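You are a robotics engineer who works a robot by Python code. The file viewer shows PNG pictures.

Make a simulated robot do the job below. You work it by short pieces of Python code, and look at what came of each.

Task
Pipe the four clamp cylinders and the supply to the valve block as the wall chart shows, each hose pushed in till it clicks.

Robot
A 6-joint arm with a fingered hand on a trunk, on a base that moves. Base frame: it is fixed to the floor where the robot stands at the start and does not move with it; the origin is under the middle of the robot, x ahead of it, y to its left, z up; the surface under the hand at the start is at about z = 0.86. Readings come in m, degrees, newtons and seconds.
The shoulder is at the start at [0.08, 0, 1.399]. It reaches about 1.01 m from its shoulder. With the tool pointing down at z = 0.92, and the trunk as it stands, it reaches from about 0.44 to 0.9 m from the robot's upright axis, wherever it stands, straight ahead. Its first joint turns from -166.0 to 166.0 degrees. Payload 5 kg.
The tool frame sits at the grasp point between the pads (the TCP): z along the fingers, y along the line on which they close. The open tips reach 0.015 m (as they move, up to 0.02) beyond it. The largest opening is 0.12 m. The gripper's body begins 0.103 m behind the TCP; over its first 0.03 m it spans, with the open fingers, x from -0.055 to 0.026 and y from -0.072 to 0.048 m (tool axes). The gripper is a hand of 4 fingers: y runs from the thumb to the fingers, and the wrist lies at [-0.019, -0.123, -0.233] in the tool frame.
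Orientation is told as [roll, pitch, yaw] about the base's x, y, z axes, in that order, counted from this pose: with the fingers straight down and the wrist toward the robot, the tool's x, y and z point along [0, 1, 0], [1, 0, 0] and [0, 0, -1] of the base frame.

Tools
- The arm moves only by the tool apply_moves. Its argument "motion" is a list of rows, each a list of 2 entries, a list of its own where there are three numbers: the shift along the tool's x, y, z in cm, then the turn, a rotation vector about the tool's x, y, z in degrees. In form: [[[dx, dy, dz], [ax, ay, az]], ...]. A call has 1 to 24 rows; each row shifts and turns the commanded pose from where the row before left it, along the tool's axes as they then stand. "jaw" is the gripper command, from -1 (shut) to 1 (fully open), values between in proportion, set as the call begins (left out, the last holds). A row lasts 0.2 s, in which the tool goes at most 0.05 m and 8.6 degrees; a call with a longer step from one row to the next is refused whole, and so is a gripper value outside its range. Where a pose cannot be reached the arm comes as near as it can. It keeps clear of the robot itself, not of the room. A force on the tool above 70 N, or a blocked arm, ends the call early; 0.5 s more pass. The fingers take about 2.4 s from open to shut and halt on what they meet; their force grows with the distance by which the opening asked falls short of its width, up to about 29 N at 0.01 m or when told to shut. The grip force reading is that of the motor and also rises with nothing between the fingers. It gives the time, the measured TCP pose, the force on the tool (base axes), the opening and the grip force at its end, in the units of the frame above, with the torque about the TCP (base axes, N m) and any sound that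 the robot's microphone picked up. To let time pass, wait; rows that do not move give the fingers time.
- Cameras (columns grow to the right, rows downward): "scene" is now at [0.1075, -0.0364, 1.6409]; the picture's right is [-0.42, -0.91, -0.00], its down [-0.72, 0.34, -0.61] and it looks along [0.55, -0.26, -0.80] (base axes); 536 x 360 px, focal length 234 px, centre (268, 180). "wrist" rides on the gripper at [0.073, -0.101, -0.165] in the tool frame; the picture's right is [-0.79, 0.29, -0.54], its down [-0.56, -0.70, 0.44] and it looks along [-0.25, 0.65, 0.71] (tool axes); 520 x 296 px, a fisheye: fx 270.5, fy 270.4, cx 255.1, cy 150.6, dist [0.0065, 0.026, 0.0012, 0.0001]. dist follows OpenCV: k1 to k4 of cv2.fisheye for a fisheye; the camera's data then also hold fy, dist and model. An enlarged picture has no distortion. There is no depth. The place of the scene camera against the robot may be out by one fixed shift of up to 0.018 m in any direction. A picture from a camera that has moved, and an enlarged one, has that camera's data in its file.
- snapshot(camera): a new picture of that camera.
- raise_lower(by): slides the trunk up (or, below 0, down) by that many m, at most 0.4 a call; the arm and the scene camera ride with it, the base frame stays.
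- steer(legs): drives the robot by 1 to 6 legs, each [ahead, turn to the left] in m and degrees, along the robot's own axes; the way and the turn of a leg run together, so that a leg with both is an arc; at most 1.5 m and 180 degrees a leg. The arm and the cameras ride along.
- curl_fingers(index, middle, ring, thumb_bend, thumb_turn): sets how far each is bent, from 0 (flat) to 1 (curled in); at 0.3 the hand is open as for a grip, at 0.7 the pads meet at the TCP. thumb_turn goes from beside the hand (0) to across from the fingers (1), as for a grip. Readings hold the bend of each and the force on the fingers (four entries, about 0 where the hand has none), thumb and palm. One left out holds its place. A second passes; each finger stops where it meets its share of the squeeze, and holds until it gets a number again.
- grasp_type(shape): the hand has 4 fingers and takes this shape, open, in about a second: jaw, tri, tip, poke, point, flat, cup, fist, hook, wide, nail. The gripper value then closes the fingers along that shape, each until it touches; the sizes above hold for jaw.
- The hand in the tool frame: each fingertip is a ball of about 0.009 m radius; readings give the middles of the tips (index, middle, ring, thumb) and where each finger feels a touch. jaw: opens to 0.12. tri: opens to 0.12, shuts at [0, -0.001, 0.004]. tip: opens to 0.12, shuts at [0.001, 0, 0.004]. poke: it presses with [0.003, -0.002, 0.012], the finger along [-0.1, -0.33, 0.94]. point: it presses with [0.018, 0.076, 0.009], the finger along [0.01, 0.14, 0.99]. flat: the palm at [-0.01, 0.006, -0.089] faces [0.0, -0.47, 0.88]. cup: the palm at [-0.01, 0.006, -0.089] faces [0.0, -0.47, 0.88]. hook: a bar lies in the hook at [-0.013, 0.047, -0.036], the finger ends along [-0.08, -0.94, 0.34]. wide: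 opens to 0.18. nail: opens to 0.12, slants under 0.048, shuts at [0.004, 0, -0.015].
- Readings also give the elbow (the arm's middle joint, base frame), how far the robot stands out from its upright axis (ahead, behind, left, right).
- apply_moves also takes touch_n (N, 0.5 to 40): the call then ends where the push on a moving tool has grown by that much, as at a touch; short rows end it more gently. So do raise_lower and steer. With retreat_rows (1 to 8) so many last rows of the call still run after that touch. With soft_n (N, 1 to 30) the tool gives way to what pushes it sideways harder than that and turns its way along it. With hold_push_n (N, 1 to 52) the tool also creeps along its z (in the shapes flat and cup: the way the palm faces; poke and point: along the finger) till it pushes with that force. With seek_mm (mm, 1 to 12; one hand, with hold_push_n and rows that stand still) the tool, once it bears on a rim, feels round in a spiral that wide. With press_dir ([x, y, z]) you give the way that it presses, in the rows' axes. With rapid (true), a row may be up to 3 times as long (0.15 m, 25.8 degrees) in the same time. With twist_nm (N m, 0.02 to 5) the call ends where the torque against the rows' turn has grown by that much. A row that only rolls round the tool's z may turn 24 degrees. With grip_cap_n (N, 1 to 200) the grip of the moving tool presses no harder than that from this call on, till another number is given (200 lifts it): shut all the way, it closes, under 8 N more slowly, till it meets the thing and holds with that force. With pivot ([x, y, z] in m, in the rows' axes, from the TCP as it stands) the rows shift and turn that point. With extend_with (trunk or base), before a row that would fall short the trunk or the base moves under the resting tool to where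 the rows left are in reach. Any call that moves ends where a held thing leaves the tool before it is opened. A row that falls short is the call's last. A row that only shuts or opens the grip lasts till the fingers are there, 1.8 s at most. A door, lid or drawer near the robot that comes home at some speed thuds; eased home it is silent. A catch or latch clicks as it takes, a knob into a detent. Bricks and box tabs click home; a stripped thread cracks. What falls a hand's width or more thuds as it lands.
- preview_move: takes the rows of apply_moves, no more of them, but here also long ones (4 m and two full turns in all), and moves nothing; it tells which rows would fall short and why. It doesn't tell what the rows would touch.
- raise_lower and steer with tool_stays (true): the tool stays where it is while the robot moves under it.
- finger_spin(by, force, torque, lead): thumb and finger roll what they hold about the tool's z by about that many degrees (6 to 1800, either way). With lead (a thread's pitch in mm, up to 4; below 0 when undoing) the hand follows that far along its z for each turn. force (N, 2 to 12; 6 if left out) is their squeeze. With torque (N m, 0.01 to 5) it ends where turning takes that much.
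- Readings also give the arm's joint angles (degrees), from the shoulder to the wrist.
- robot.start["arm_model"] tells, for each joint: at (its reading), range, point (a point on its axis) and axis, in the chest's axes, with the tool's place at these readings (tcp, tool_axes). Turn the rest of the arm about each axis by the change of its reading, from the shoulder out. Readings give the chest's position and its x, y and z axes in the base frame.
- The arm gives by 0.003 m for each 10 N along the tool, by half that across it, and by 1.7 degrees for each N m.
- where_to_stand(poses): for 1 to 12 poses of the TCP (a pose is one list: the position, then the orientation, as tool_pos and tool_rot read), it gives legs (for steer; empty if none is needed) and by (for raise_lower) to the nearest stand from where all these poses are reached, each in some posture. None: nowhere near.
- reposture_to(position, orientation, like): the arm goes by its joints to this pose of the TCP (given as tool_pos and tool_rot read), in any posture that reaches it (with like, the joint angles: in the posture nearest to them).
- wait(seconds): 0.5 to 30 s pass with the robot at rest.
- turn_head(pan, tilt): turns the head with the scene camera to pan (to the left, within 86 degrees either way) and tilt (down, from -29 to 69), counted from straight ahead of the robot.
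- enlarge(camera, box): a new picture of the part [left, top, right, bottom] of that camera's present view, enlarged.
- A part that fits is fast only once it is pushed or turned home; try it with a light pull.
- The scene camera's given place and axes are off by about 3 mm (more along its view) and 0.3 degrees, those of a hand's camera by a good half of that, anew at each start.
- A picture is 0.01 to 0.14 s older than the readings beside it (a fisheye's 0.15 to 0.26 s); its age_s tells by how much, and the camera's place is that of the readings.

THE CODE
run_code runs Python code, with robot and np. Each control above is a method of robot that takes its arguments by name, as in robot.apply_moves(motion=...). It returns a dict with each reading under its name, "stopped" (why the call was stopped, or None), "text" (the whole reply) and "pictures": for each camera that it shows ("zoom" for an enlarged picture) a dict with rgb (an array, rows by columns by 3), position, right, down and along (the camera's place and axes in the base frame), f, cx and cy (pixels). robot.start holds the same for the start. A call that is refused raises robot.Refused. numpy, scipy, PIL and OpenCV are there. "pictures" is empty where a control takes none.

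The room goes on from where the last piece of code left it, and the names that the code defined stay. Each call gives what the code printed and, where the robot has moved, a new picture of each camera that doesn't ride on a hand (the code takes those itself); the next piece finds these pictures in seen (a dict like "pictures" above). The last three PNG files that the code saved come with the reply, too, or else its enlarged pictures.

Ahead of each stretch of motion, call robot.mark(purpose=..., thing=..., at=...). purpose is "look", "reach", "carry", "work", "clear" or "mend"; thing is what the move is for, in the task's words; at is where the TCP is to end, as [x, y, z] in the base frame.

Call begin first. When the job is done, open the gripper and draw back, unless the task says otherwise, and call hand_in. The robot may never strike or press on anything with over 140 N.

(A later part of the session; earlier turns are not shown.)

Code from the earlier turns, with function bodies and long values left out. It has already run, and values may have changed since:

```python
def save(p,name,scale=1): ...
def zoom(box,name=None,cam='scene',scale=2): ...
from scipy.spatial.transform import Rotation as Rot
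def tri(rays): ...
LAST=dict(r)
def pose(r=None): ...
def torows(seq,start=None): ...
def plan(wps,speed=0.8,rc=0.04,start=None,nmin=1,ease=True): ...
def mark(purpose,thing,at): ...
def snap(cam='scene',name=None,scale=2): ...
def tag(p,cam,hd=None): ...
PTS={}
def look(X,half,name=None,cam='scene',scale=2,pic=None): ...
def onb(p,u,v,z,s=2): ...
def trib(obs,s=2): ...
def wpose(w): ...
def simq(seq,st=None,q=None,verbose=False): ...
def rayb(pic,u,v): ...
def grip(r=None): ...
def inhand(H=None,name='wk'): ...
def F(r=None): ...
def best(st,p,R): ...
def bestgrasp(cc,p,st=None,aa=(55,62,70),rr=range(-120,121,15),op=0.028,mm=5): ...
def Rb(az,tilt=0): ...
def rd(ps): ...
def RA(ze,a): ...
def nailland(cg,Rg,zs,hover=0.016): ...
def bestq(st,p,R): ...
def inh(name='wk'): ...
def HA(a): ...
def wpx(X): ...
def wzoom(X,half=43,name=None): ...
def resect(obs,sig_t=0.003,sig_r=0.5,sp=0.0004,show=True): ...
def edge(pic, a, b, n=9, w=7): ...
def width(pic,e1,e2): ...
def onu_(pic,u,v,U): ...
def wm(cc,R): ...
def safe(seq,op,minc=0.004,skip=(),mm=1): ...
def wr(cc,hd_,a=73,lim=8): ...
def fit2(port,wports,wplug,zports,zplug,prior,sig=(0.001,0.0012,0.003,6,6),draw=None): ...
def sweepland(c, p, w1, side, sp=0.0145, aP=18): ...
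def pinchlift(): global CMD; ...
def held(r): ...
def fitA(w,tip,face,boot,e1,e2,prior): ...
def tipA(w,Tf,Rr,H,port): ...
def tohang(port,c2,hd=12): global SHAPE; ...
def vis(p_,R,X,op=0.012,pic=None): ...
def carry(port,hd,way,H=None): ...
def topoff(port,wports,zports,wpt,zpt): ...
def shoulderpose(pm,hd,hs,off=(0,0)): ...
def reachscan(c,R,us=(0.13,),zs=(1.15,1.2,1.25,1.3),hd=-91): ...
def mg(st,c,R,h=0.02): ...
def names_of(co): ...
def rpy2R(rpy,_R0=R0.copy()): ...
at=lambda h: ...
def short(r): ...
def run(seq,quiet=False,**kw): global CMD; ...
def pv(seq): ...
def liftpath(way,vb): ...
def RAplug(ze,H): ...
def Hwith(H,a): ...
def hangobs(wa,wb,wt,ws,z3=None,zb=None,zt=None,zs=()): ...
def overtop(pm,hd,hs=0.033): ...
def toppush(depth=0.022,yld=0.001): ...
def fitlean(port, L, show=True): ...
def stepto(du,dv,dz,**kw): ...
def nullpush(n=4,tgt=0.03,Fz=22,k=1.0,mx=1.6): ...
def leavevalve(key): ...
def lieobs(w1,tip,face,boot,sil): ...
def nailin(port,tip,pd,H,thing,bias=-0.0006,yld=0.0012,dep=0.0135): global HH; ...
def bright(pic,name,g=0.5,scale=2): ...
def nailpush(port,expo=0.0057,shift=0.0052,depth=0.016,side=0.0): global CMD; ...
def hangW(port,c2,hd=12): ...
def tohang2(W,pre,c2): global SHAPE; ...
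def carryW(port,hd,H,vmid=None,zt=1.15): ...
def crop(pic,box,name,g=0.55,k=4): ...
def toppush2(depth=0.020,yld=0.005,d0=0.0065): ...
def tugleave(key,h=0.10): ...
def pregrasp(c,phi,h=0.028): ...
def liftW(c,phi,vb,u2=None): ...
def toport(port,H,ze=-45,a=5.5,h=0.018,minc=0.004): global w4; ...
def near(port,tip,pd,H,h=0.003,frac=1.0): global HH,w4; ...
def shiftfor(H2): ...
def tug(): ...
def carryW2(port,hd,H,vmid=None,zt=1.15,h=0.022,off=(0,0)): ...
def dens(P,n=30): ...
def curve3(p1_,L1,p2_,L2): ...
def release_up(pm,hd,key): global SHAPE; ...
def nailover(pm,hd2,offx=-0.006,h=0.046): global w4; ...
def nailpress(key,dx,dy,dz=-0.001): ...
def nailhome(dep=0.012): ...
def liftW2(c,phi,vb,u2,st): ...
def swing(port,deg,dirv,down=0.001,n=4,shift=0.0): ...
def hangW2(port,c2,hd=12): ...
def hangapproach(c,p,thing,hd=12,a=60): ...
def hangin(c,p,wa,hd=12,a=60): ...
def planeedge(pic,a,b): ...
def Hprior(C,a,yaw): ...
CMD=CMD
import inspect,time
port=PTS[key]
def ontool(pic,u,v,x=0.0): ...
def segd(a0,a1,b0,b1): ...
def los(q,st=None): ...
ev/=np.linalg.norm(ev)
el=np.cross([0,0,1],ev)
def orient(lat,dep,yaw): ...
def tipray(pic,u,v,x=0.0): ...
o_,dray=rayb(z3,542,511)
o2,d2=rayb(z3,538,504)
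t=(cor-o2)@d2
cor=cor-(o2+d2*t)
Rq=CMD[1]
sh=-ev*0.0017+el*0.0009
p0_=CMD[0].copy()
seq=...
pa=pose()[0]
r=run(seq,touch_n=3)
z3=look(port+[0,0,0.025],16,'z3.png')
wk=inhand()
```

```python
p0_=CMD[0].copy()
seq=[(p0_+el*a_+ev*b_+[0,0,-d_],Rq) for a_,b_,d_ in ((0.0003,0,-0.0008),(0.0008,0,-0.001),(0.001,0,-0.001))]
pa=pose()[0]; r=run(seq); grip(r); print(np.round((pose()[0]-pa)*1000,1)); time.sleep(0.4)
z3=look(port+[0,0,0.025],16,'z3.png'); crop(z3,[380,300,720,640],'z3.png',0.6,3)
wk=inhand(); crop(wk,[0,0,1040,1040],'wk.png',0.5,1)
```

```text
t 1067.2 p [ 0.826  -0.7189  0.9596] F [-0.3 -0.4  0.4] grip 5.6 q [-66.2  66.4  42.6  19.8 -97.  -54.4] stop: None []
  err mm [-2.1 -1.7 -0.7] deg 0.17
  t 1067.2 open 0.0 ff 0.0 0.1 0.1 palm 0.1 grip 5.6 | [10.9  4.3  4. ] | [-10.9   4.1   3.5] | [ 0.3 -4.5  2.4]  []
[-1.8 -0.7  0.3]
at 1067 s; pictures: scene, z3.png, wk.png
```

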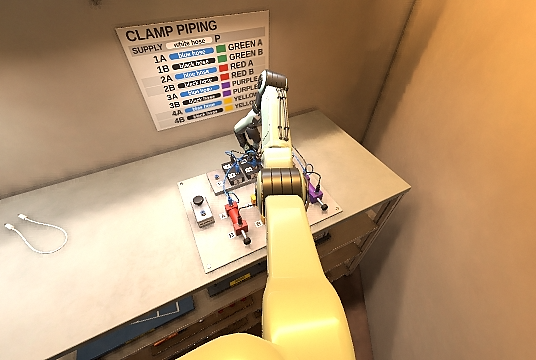

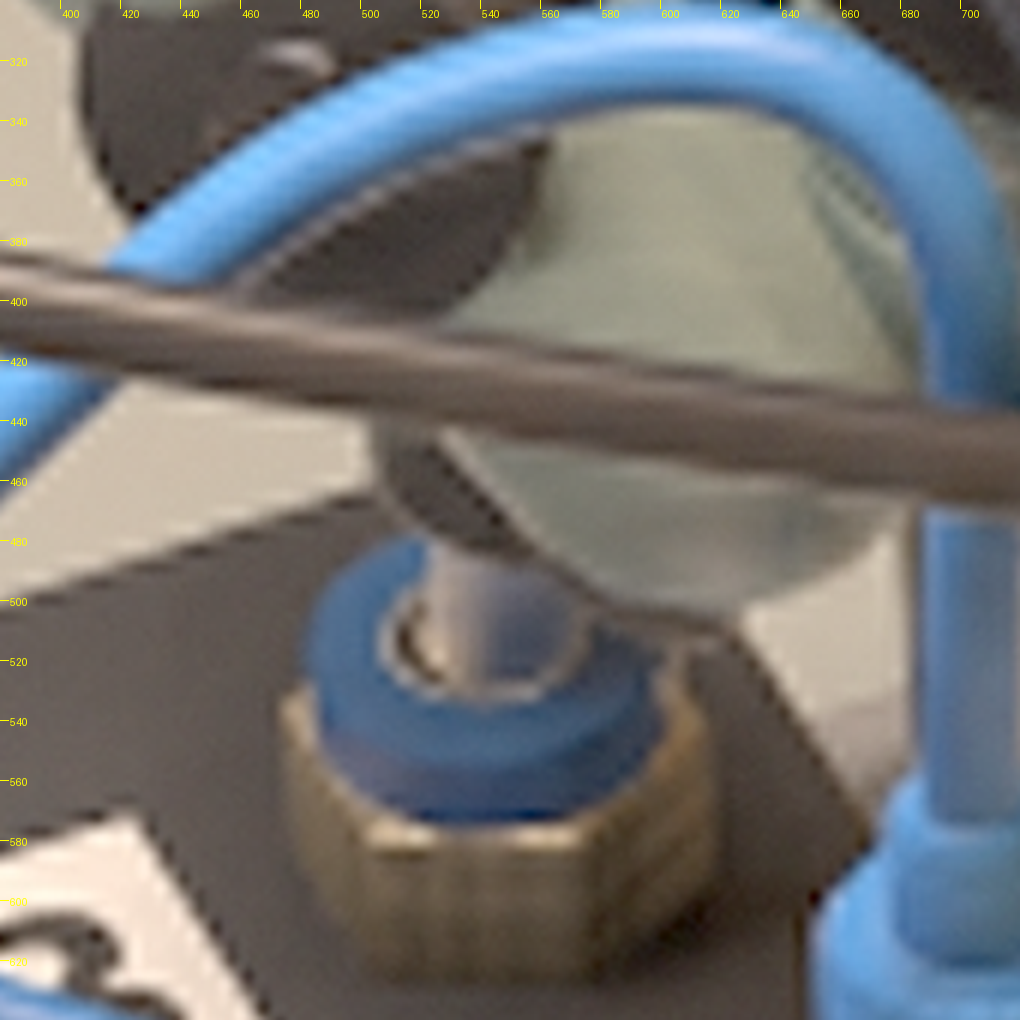

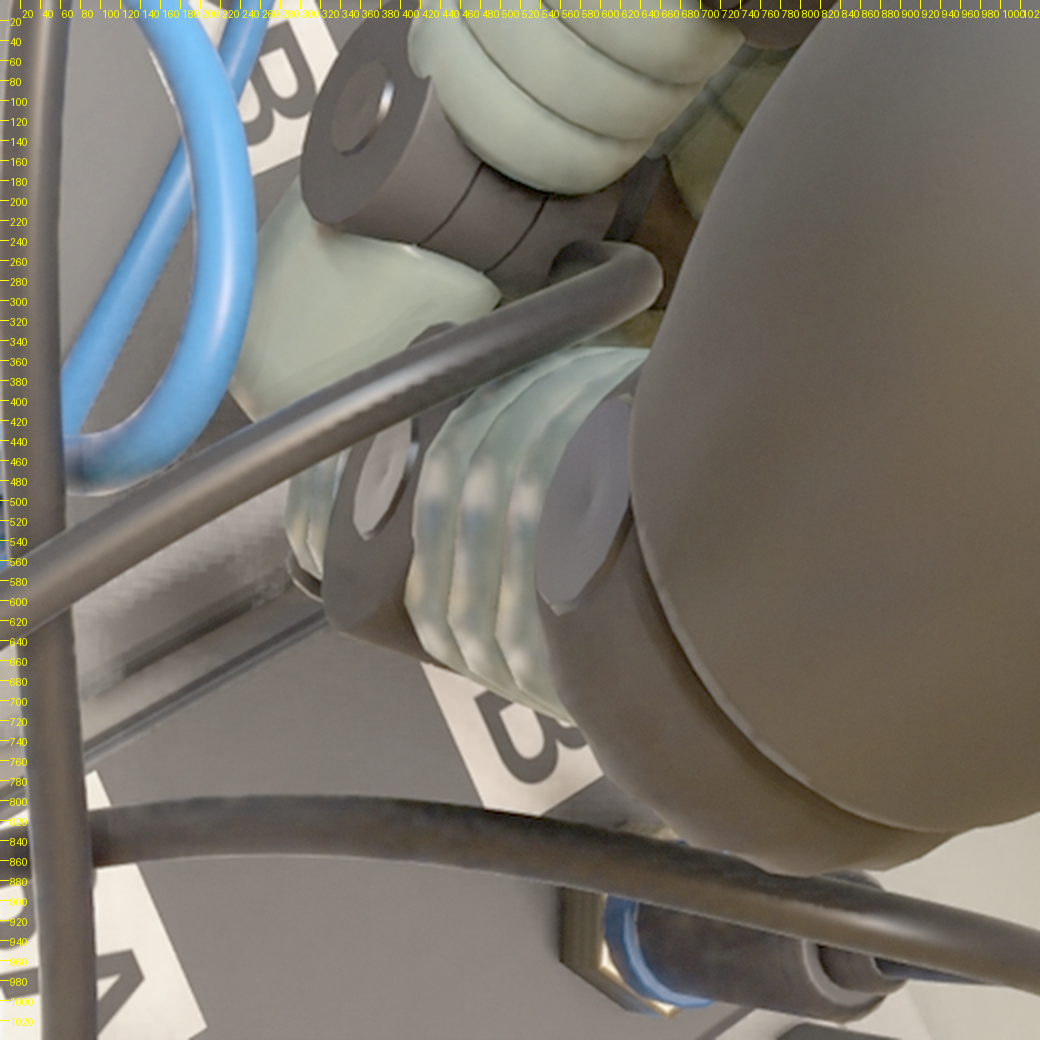

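```python
w4=tag(snap('wrist'),'wrist'); P1,R1=wpose(w4)
for P_x,R_x in ((P1,R1),pose()):
    top=P_x+R_x@np.array([0,0.009,-0.0135]); d_=top-port; print(np.round(d_*1000,1),'ev %.1f el %.1f'%(d_@ev*1000,d_@el*1000), 'port in tool',np.round(R_x.T@(port-P_x)*1000,1))
w2=wzoom(PTS['3B'],30,'w2.png'); w3=wzoom(PTS['1B'],30,'w3.png'); save(w4,'w4.png',2)
```

```text
[-8.8 -5.7 42.9] ev -6.2 el -8.4 port in tool [-1.  29.8 25.4]
[-9.4 -4.9 44.4] ev -7.1 el -7.9 port in tool [-2.  30.2 26.9]
at 1067 s; pictures: w2.png, w3.png, w4.png
```

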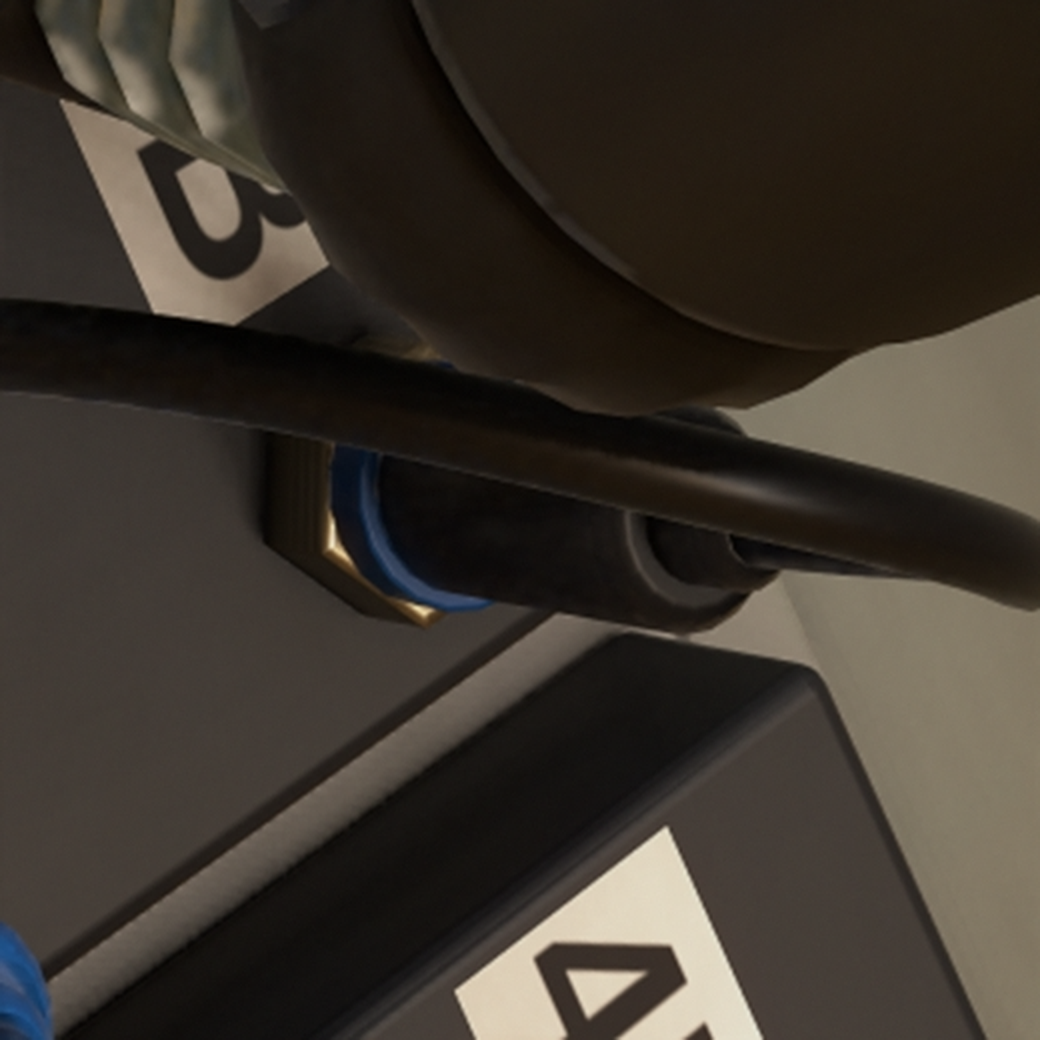

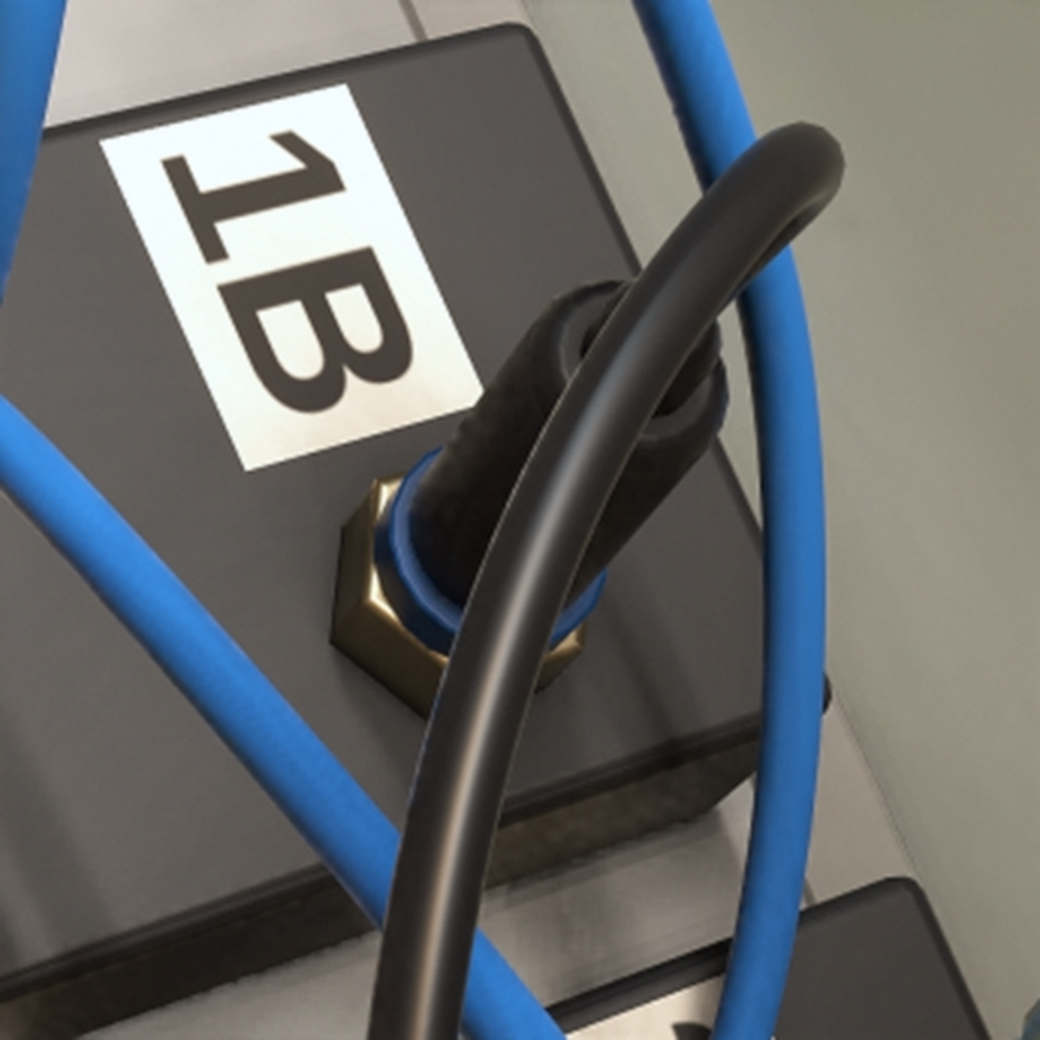

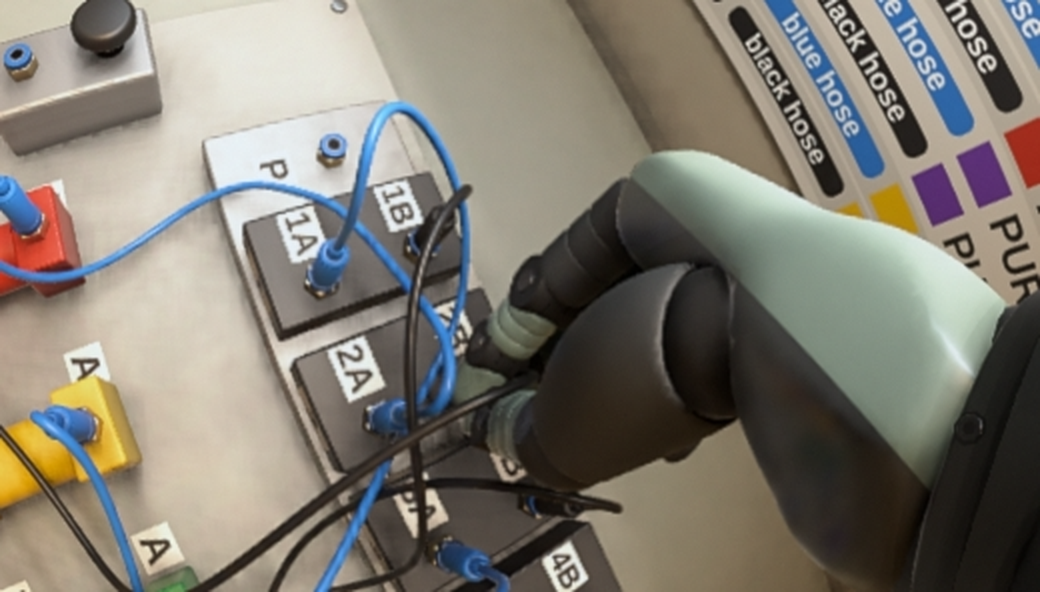

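```python
def rotabout(X,axis,deg,base=None):
    p_,R__=base or CMD; Q=Rot.from_rotvec(np.array(axis)/np.linalg.norm(axis)*np.radians(deg)).as_matrix(); return (X+Q@(p_-X),Q@R__)
pv_=port+(CMD[0]-pose()[0])*0
for dg in (3,4,5,6):
    tg=rotabout(port,el,dg); print(dg,np.round((tg[0]-CMD[0])*1000,1)); 
    seq=plan([(tg[0]+ev*0.003+[0,0,-0.005],tg[1])],speed=0.1); s_=simq(seq); print(s_,los(s_['q']))
    print(robot.preview_move(motion=torows(seq,CMD))['text'].split('\n')[0][:200])
print(LAST['joint angles'])
```

```text
3 [ 1.7 -0.6  0.6]
{'n': 6, 'margin': 17.6, 'err': 0.0, 'step': 3.5, 'elbowz': 1.141, 'wristz': 1.215, 'wall': 0.302, 'q': array([-66.4,  72.2,  29.5,  19.5, -93. , -56. ])} ([71, 61], array([ 0.5 , -0.64,  1.18]), array([ 0.81, -0.78,  1.21]))
every row is in reach
4 [ 2.3 -0.9  0.8]
{'n': 7, 'margin': 17.6, 'err': 0.0, 'step': 4.3, 'elbowz': 1.141, 'wristz': 1.215, 'wall': 0.297, 'q': array([-66.4,  75.1,  23.3,  19.4, -90.8, -56.7])} ([63, 60], array([ 0.5 , -0.64,  1.2 ]), array([ 0.81, -0.78,  1.21]))
every row is in reach
5 [ 2.8 -1.1  1. ]
{'n': 8, 'margin': 9.9, 'err': 0.0014, 'step': 11.0, 'elbowz': 1.141, 'wristz': 1.215, 'wall': 0.294, 'q': array([-66.4,  77.6,  17.8,  19.3, -88.9, -57.4])} ([59, 59], array([ 0.5 , -0.64,  1.22]), array([ 0.82, -0.78,  1.21]))
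every row is in reach
6 [ 3.4 -1.3  1.1]
{'n': 9, 'margin': -9.3, 'err': 0.0068, 'step': 15.3, 'elbowz': 1.141, 'wristz': 1.215, 'wall': 0.294, 'q': array([-66.5,  89.1,  -7.3,  19.3, -76.9, -61.5])} ([54, 80], array([ 0.5 , -0.64,  1.3 ]), array([ 0.81, -0.78,  1.21]))
every row is in reach
[-66.2, 66.4, 0.0, 42.6, 19.8, -97.0, -54.4]
at 1067 s; pictures: scene
```

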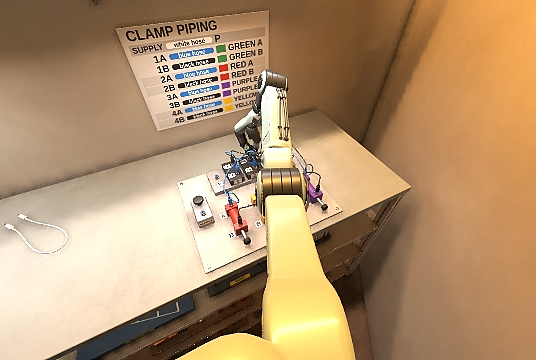

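```python
b0=(CMD[0].copy(),CMD[1].copy()); seq=[]
for t,d_ in ((0.3,0.0003),(0.65,0.0006),(1,0.001),(1,0.0025),(1,0.004),(1,0.0055),(1,0.0055)):
    tg=rotabout(port,el,3*t,b0); seq.append((tg[0]+ev*0.004*t+el*0.0012*t+[0,0,-d_],tg[1]))
safe(seq,0.008,minc=0.003)
pa=pose()[0]; r=run(seq,touch_n=5); grip(r); print(np.round((pose()[0]-pa)*1000,1)); time.sleep(0.4)
z3=look(port+[0,0,0.025],16,'z3.png'); crop(z3,[380,300,720,640],'z3.png',0.6,3)
wk=inhand(); crop(wk,[0,0,1040,1040],'wk.png',0.5,1)
```

```text
{'n': 7, 'margin': 18.6, 'err': 0.0, 'step': 6.0, 'elbowz': 1.152, 'wristz': 1.217, 'wall': 0.3, 'q': array([-66.5,  72.6,  28.5,  19.4, -92.4, -56.1])}
  min clearance 11 mm itip-2Bfit at row 5 of 7
t 1069.1 p [ 0.8339 -0.7179  0.9549] F [ 0.2 -0.4 -0.5] grip 10.1 q [-66.5  73.   27.5  19.3 -91.9 -56.5] stop: None []
  err mm [-0.   0.2 -0.5] deg 0.29
  t 1069.1 open 0.0 ff 0.0 0.0 0.1 palm 0.1 grip 10.1 | [11.   3.   4.1] | [-10.9   4.1   3.5] | [ 1.2 -4.4  2.2]  []
[ 8.   1.  -4.7]
at 1069 s; pictures: scene, z3.png, wk.png
```

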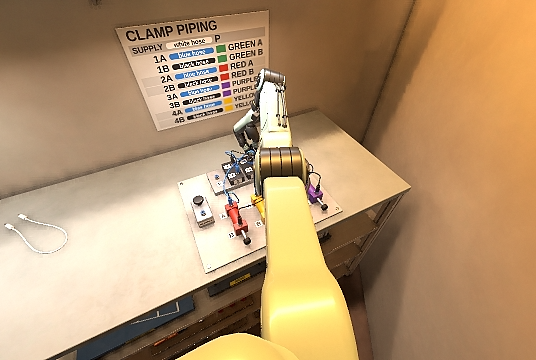

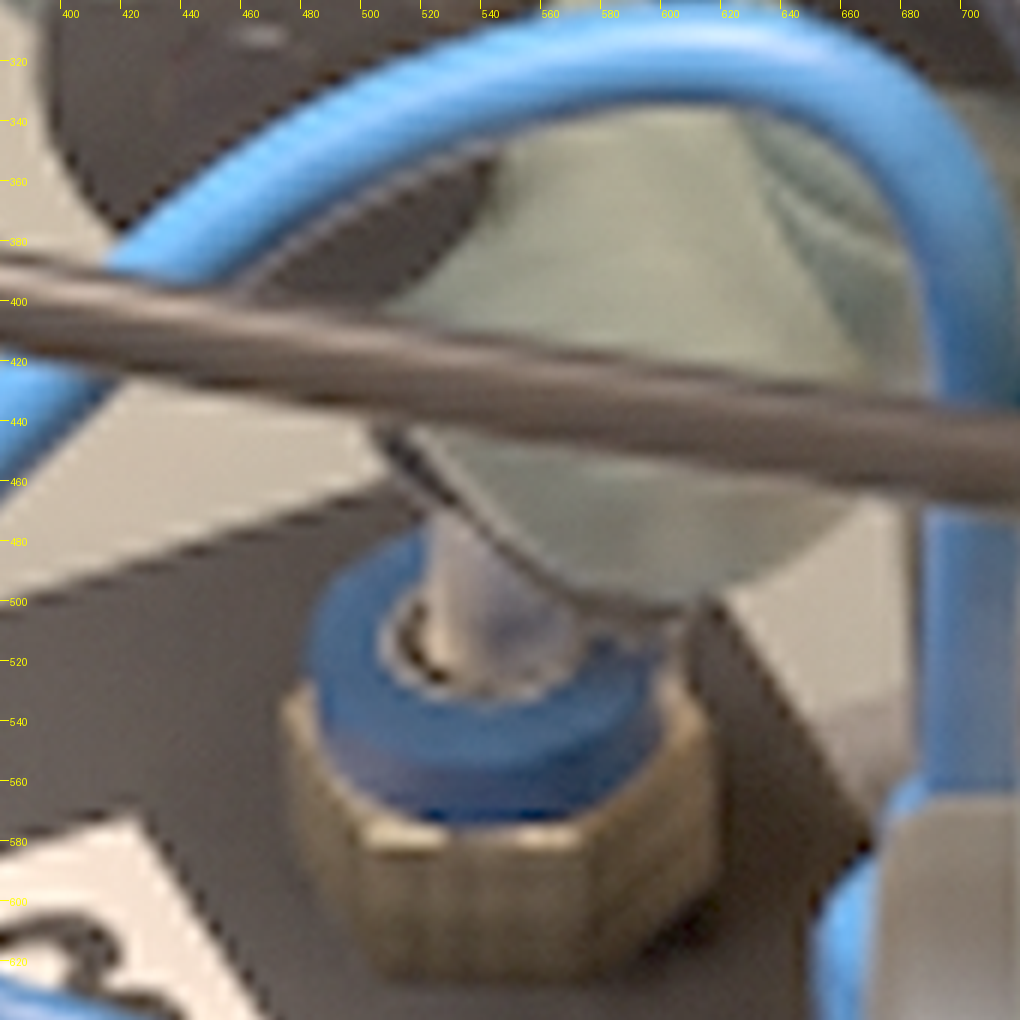

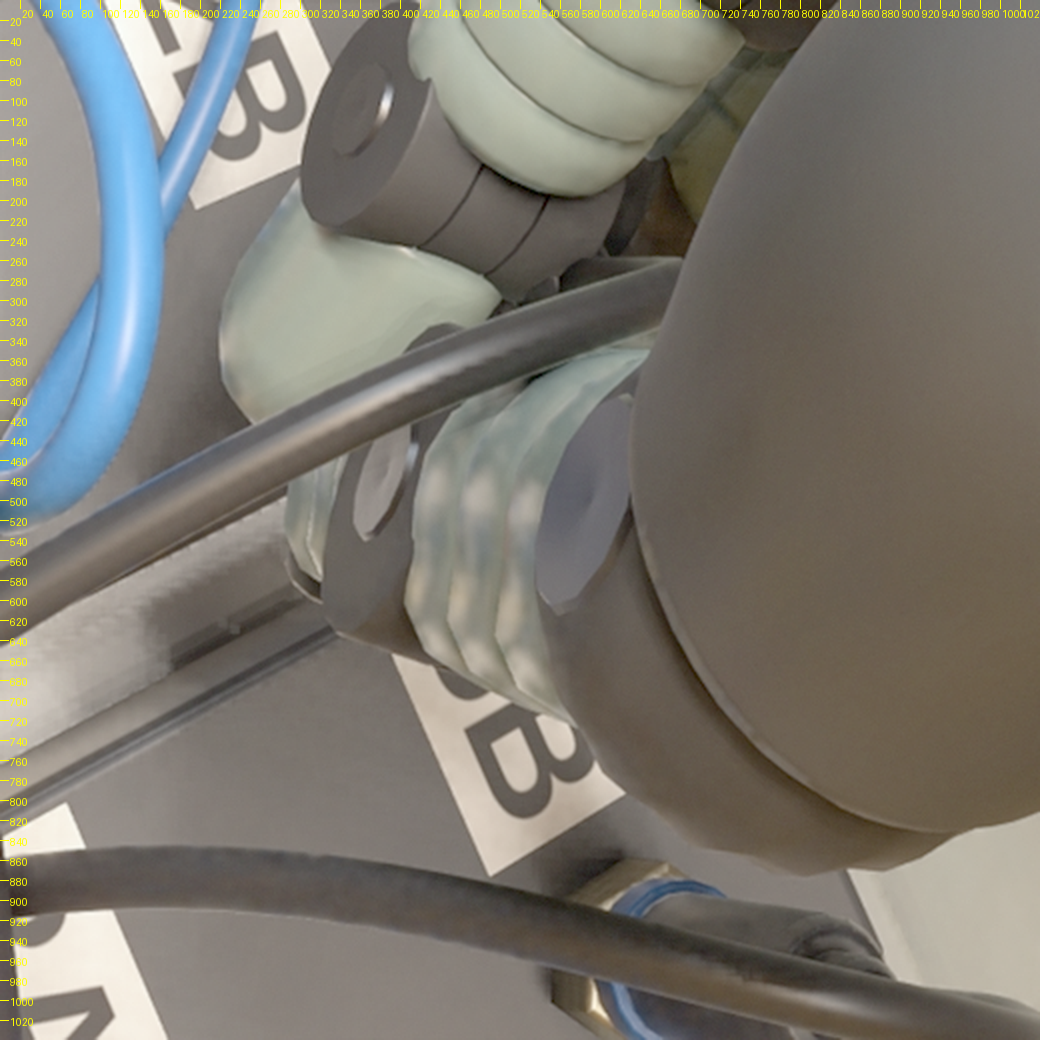

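```python
crop(z3,[380,60,880,560],'z3.png',0.5,2)
wq=tag(zoom([235,170,285,220],'wq.png',cam='wrist'),'wrist'); crop(wq,[0,0,1040,1040],'wq.png',0.4,1)
z5=look([0.78,-0.68,0.97],45,'z5.png')
P1,R1=wpose(wq); print(np.round(R1,3),'port in tool',np.round(R1.T@(port-P1)*1000,1))
```

```text
[[-0.576  0.776 -0.258]
 [ 0.816  0.566 -0.119]
 [ 0.054 -0.279 -0.959]] port in tool [ 1.  24.5 23.2]
at 1069 s; pictures: z3.png, wq.png, z5.png
```

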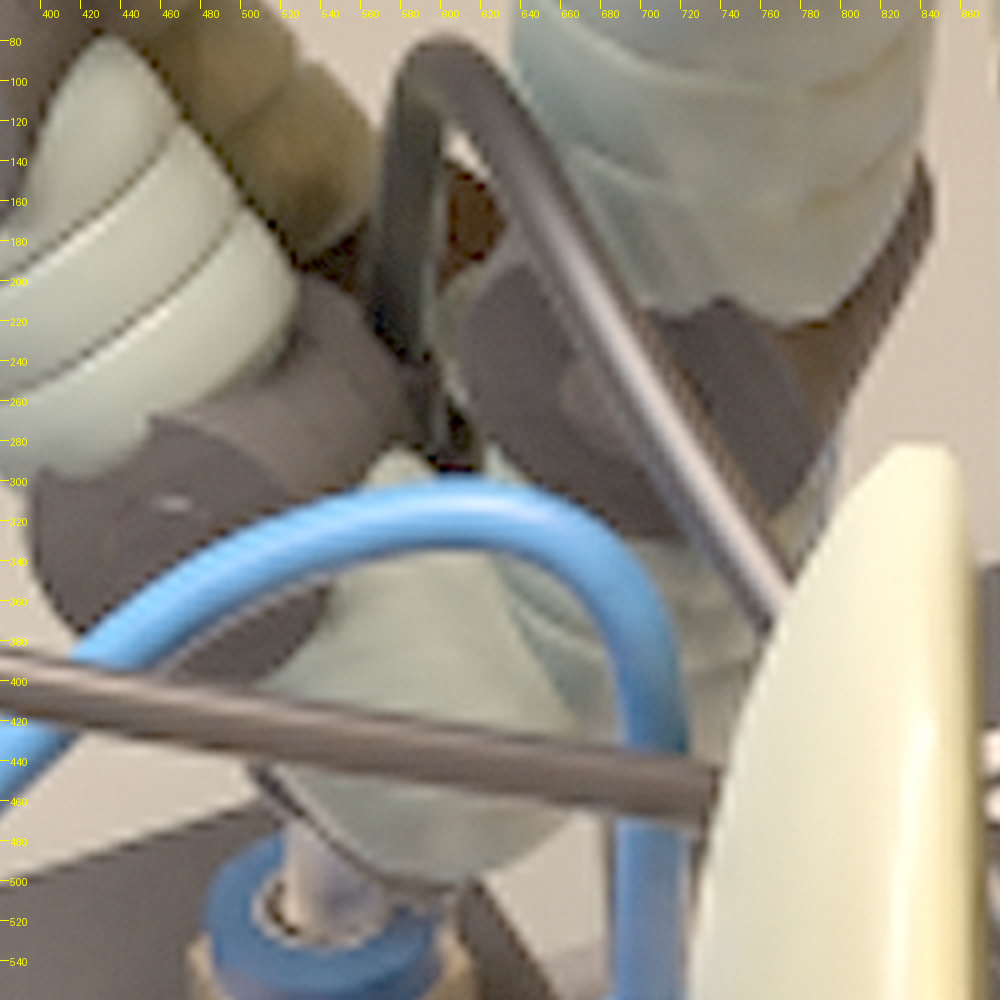

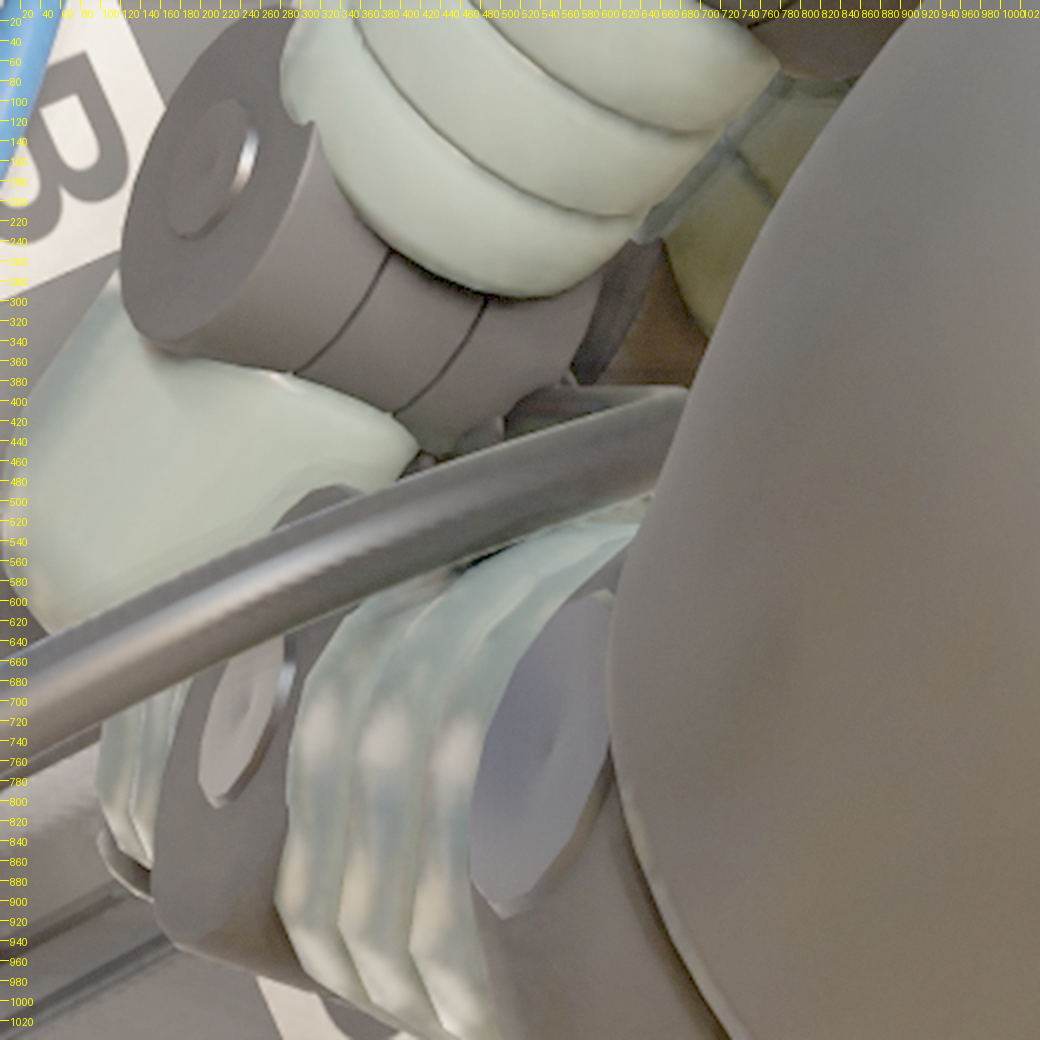

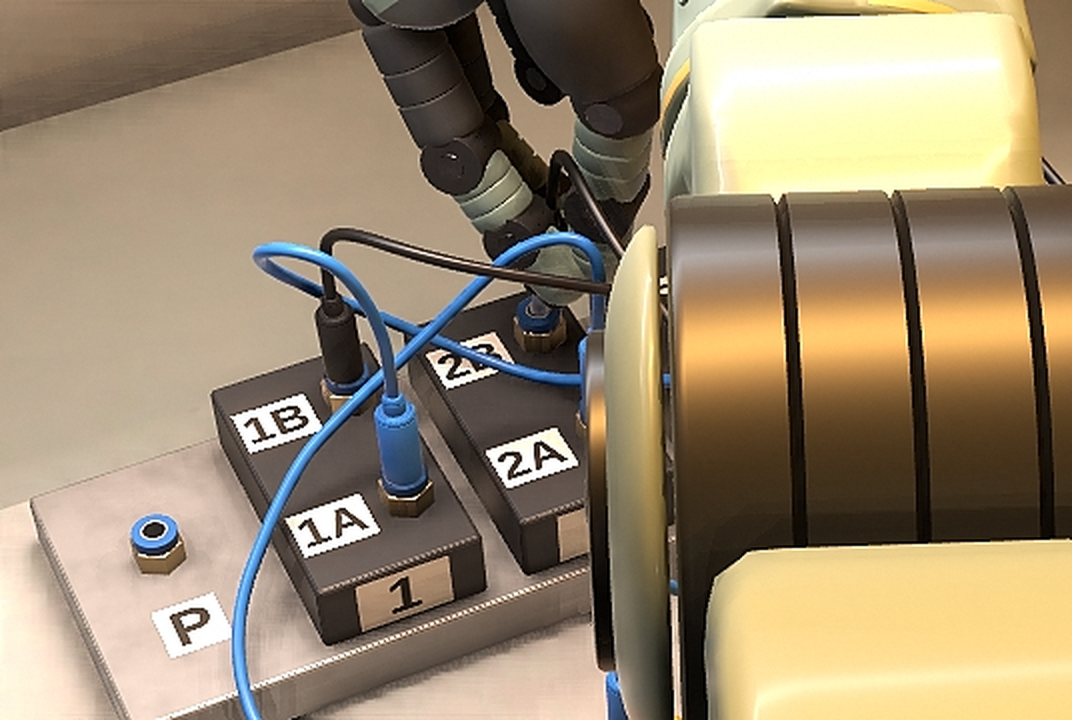

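```python
X,e=trib([(z3,580,240),(wq,525,450)]); print('boot top-port',np.round((X-port)*1000,1),e,'tool',np.round(R1.T@(X-P1)*1000,1))
# index DIP hub (outer face) in both cameras
X2,e=trib([(z3,468,335),(wq,212,170)]); print('index DIP hub tool',np.round(R1.T@(X2-P1)*1000,1),e)
print('hole by scene',np.round((onb(z3,541,512,port[2])-port)*1000,1))
for x in (0.018,0.019,0.020): 
    o,d=rayb(wq,212,170); o=R1.T@(o-P1); d=R1.T@d; print(np.round((o+d*(x-o[0])/d[0])*1000,1))
w3=wzoom(PTS['1A'],25,'w3.png'); w2=wzoom(PTS['P'],25,'w2.png'); w5=wzoom(PTS['3Atop'],25,'w5.png')
```

```text
boot top-port [-5.6 -4.8 44.9] [0.0005 0.0005] tool [  2.8   4.9 -17.8]
index DIP hub tool [ 23.6   8.  -17.7] [0. 0.]
hole by scene [1.2 0.6 0. ]
[18.  21.  -0.4]
[19.  18.7 -3.5]
[20.  16.4 -6.6]
at 1069 s; pictures: w3.png, w2.png, w5.png
```

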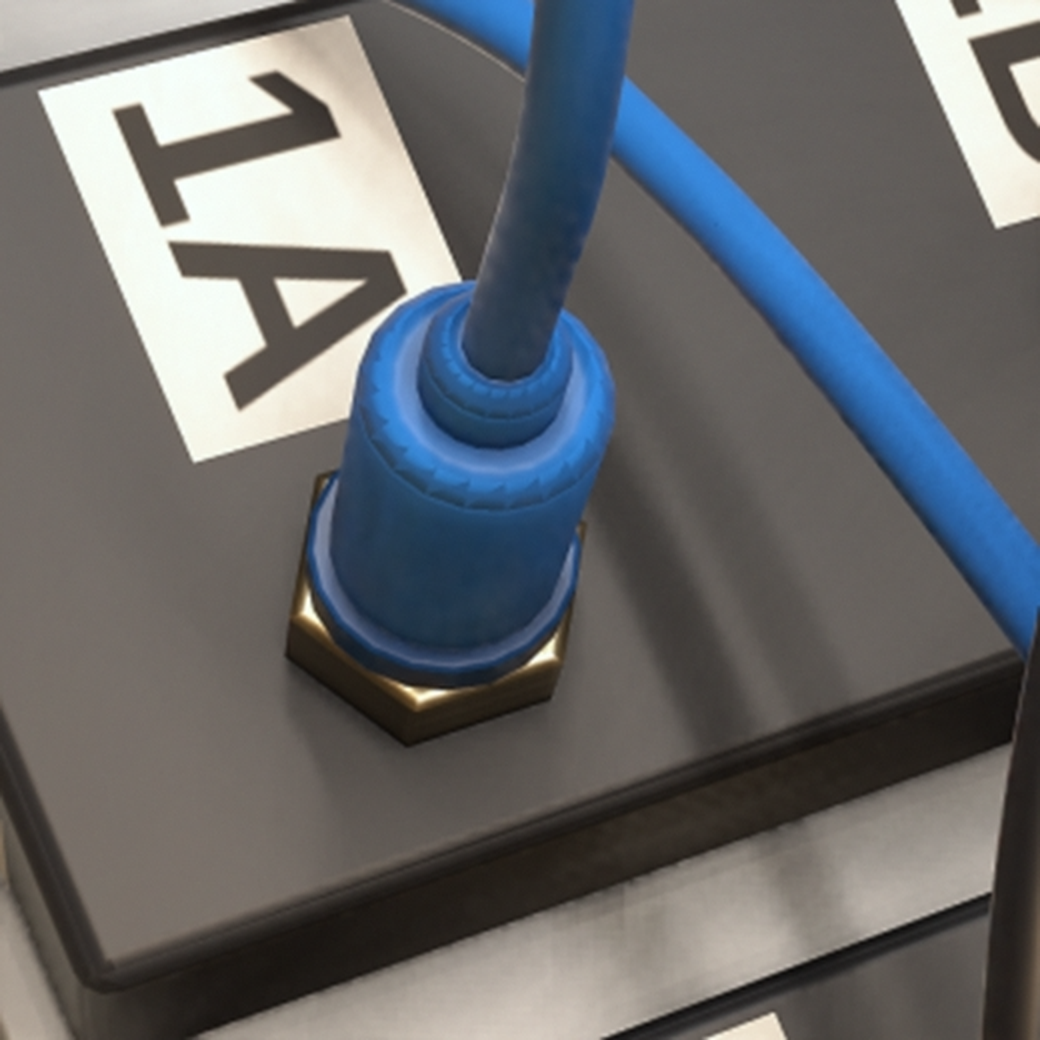

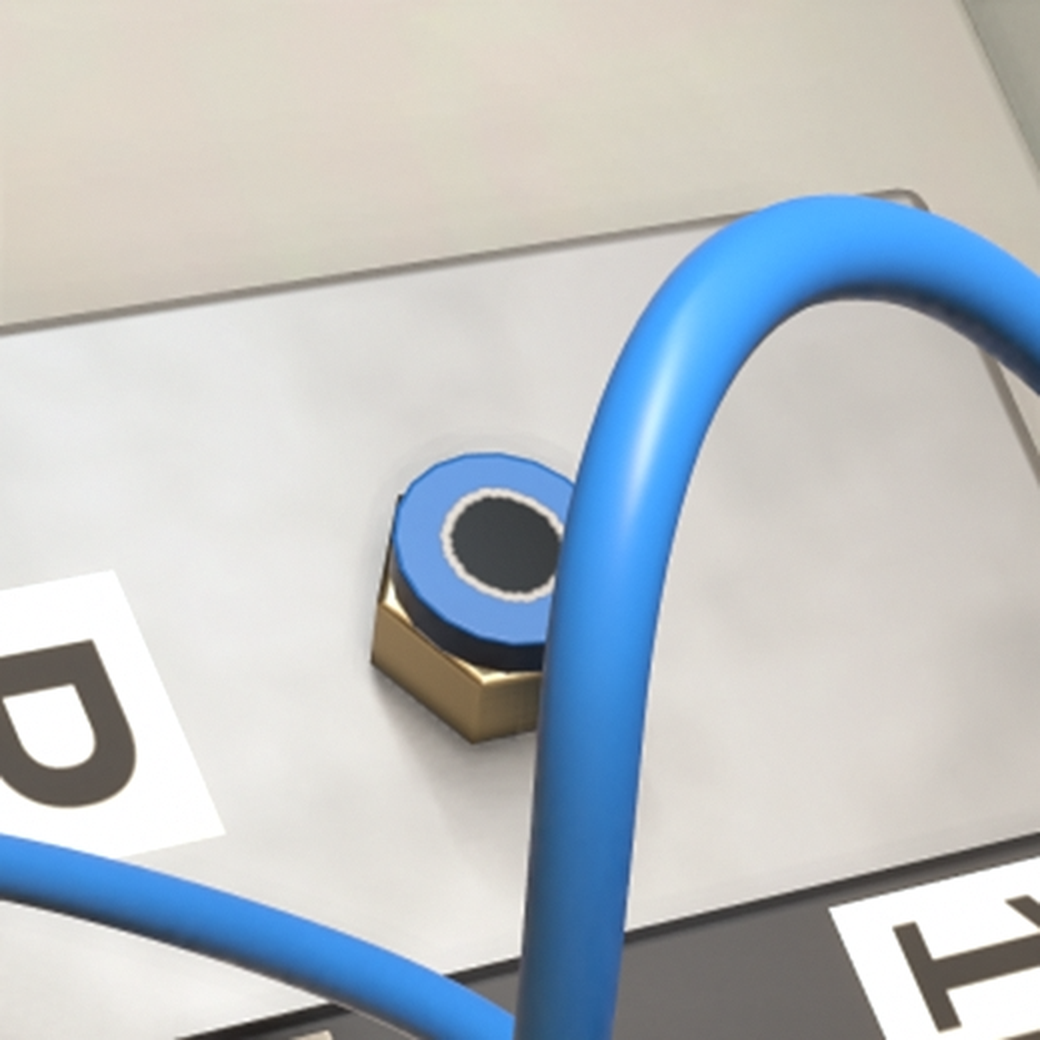

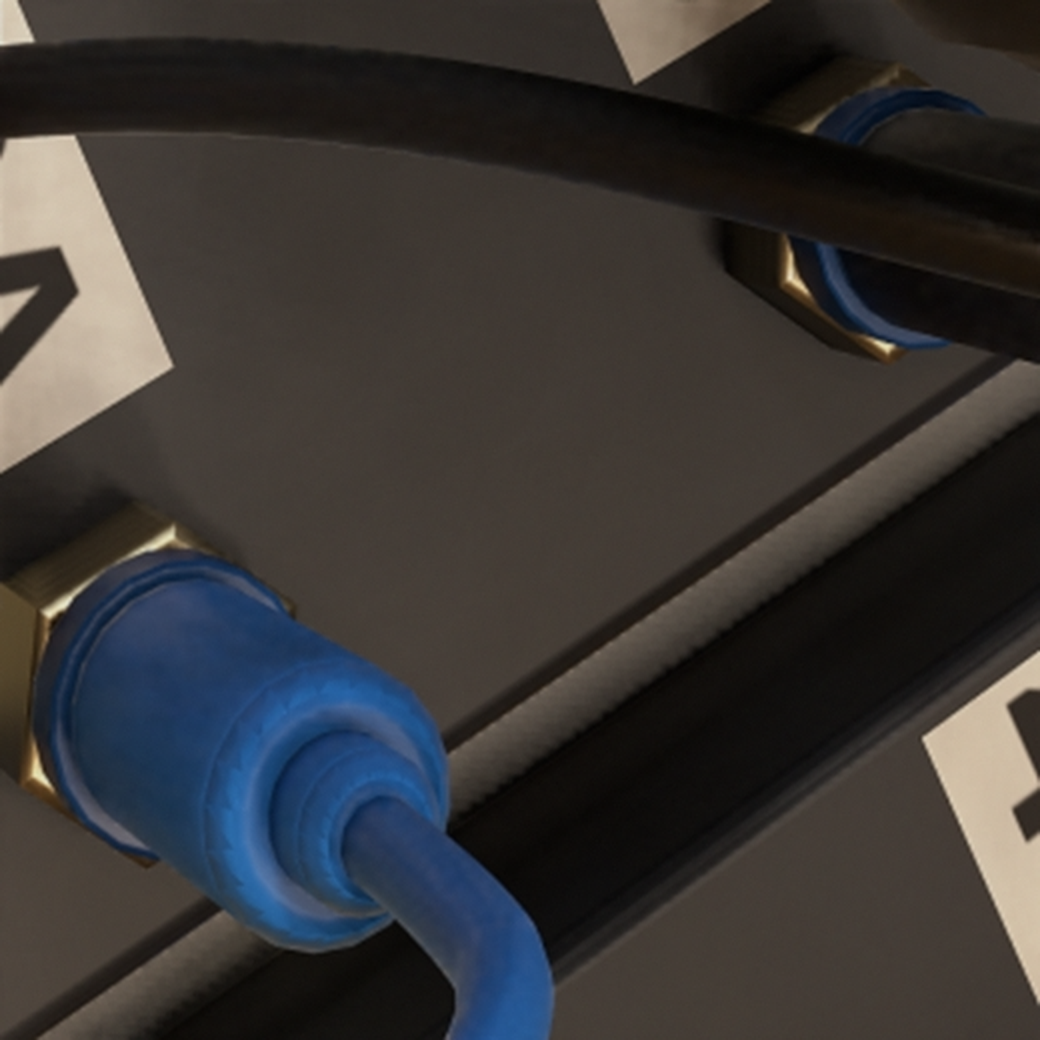

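```python
wports=[(w3,'1A',444,560),(w3,'1Atop',508,338),(w2,'P',505,545),(w5,'3Atop',396,850),(w5,'3A',165,705)]
Tw,Rw=resect(wports)
def wray(pic,u,v): o,d=rayb(pic,u,v); return Tw(o),Rw@d
off=onb(z3,541,512,port[2])-port
def zray(u,v): o,d=rayb(z3,u,v); return o-off,d
P2,R2=Tw(P1),Rw@R1
print('port in tool',np.round(R2.T@(port-P2)*1000,1))
for nm,a_,b_ in (('boot',(580,240),(525,450)),('boot',(580,240),(510,440)),('DIP',(468,335),(212,170)),):
    X,e=tri([zray(*a_),wray(wq,*b_)]); print(nm,np.round((X-port)*1000,1),'tool',np.round(R2.T@(X-P2)*1000,1),np.round(e,4))
o,d=zray(580,240)
for h in (0.042,0.044,0.046): X=o+d*(port[2]+h-o[2])/d[2]; print(h,np.round((X-port)*1000,1),np.round(R2.T@(X-P2)*1000,1))
o,d=wray(wq,520,445)
for h in (0.042,0.044,0.046): X=o+d*(port[2]+h-o[2])/d[2]; print(h,np.round((X-port)*1000,1),np.round(R2.T@(X-P2)*1000,1))
```

```text
cam shift mm [-1.5 -0.6  0. ] sd [1.2 1.1 0.6] rot deg [-0.2  -0.63  0.15] res [0.8 0.7 0.1 0.6 0.7]
port in tool [ 2.5 24.7 24.3]
boot [-3.4 -6.3 42.1] tool [  1.2   7.  -14.5] [0.0002 0.0002]
boot [-4.7 -5.6 43.4] tool [  2.6   6.  -15.5] [0. 0.]
DIP [-13.6  12.7  42.9] tool [ 22.6   9.6 -15.1] [0.0004 0.0004]
0.042 [-3.2 -6.2 42. ] [  1.1   7.2 -14.5]
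0.044 [-5.4 -5.3 44. ] [  3.3   5.4 -16. ]
0.046 [-7.7 -4.5 46. ] [  5.4   3.6 -17.4]
0.042 [-3.6 -6.1 42. ] [  1.5   6.9 -14.4]
0.044 [-4.6 -6.  44. ] [  2.2   5.7 -16.1]
0.046 [-5.6 -5.9 46. ] [  3.    4.5 -17.8]
at 1069 s; pictures: none, as the robot has not moved
```

```python
p0_=CMD[0].copy(); Rq=CMD[1]; sh=np.array([0.0046,0.0058,0])*0.62
seq=[(p0_+sh*t+[0,0,-d_],Rq) for t,d_ in ((0.3,-0.002),(0.7,-0.003),(1,-0.003),(1,-0.001),(1,0.001),(1,0.003),(1,0.0045),(1,0.0045))]
safe(seq,0.008,minc=0.003)
pa=pose()[0]; r=run(seq,touch_n=6); grip(r); print(np.round((pose()[0]-pa)*1000,1)); time.sleep(0.4)
z3=look(port+[0,0,0.025],16,'z3.png'); crop(z3,[380,100,880,600],'z3.png',0.5,2)
wq=tag(zoom([235,170,285,220],'wq.png',cam='wrist'),'wrist'); crop(wq,[0,0,1040,1040],'wq.png',0.4,1)
```

```text
{'n': 8, 'margin': 22.6, 'err': 0.0, 'step': 0.7, 'elbowz': 1.187, 'wristz': 1.215, 'wall': 0.298, 'q': array([-66.8,  73.1,  26.7,  19.4, -91.1, -56.2])}
  min clearance 6 mm mtip-2Bfit at row 6 of 8
t 1071.2 p [ 0.8372 -0.7138  0.9503] F [-0.7 -0.6 -0.5] grip 5.5 q [-66.9  73.6  25.5  19.3 -90.4 -56.6] stop: None []
  err mm [ 0.4  0.8 -0.6] deg 0.23
  t 1071.2 open 0.0 ff 1.0 0.0 0.0 palm 0.0 grip 5.5 | [11.5  4.8  5.4] d [ -5.6   3.1 -17.4] | [-12.9   2.4   4. ] | [ 0.9 -5.7  2.3]  []
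[ 3.2  4.2 -4.6]
at 1071 s; pictures: scene, z3.png, wq.png
```

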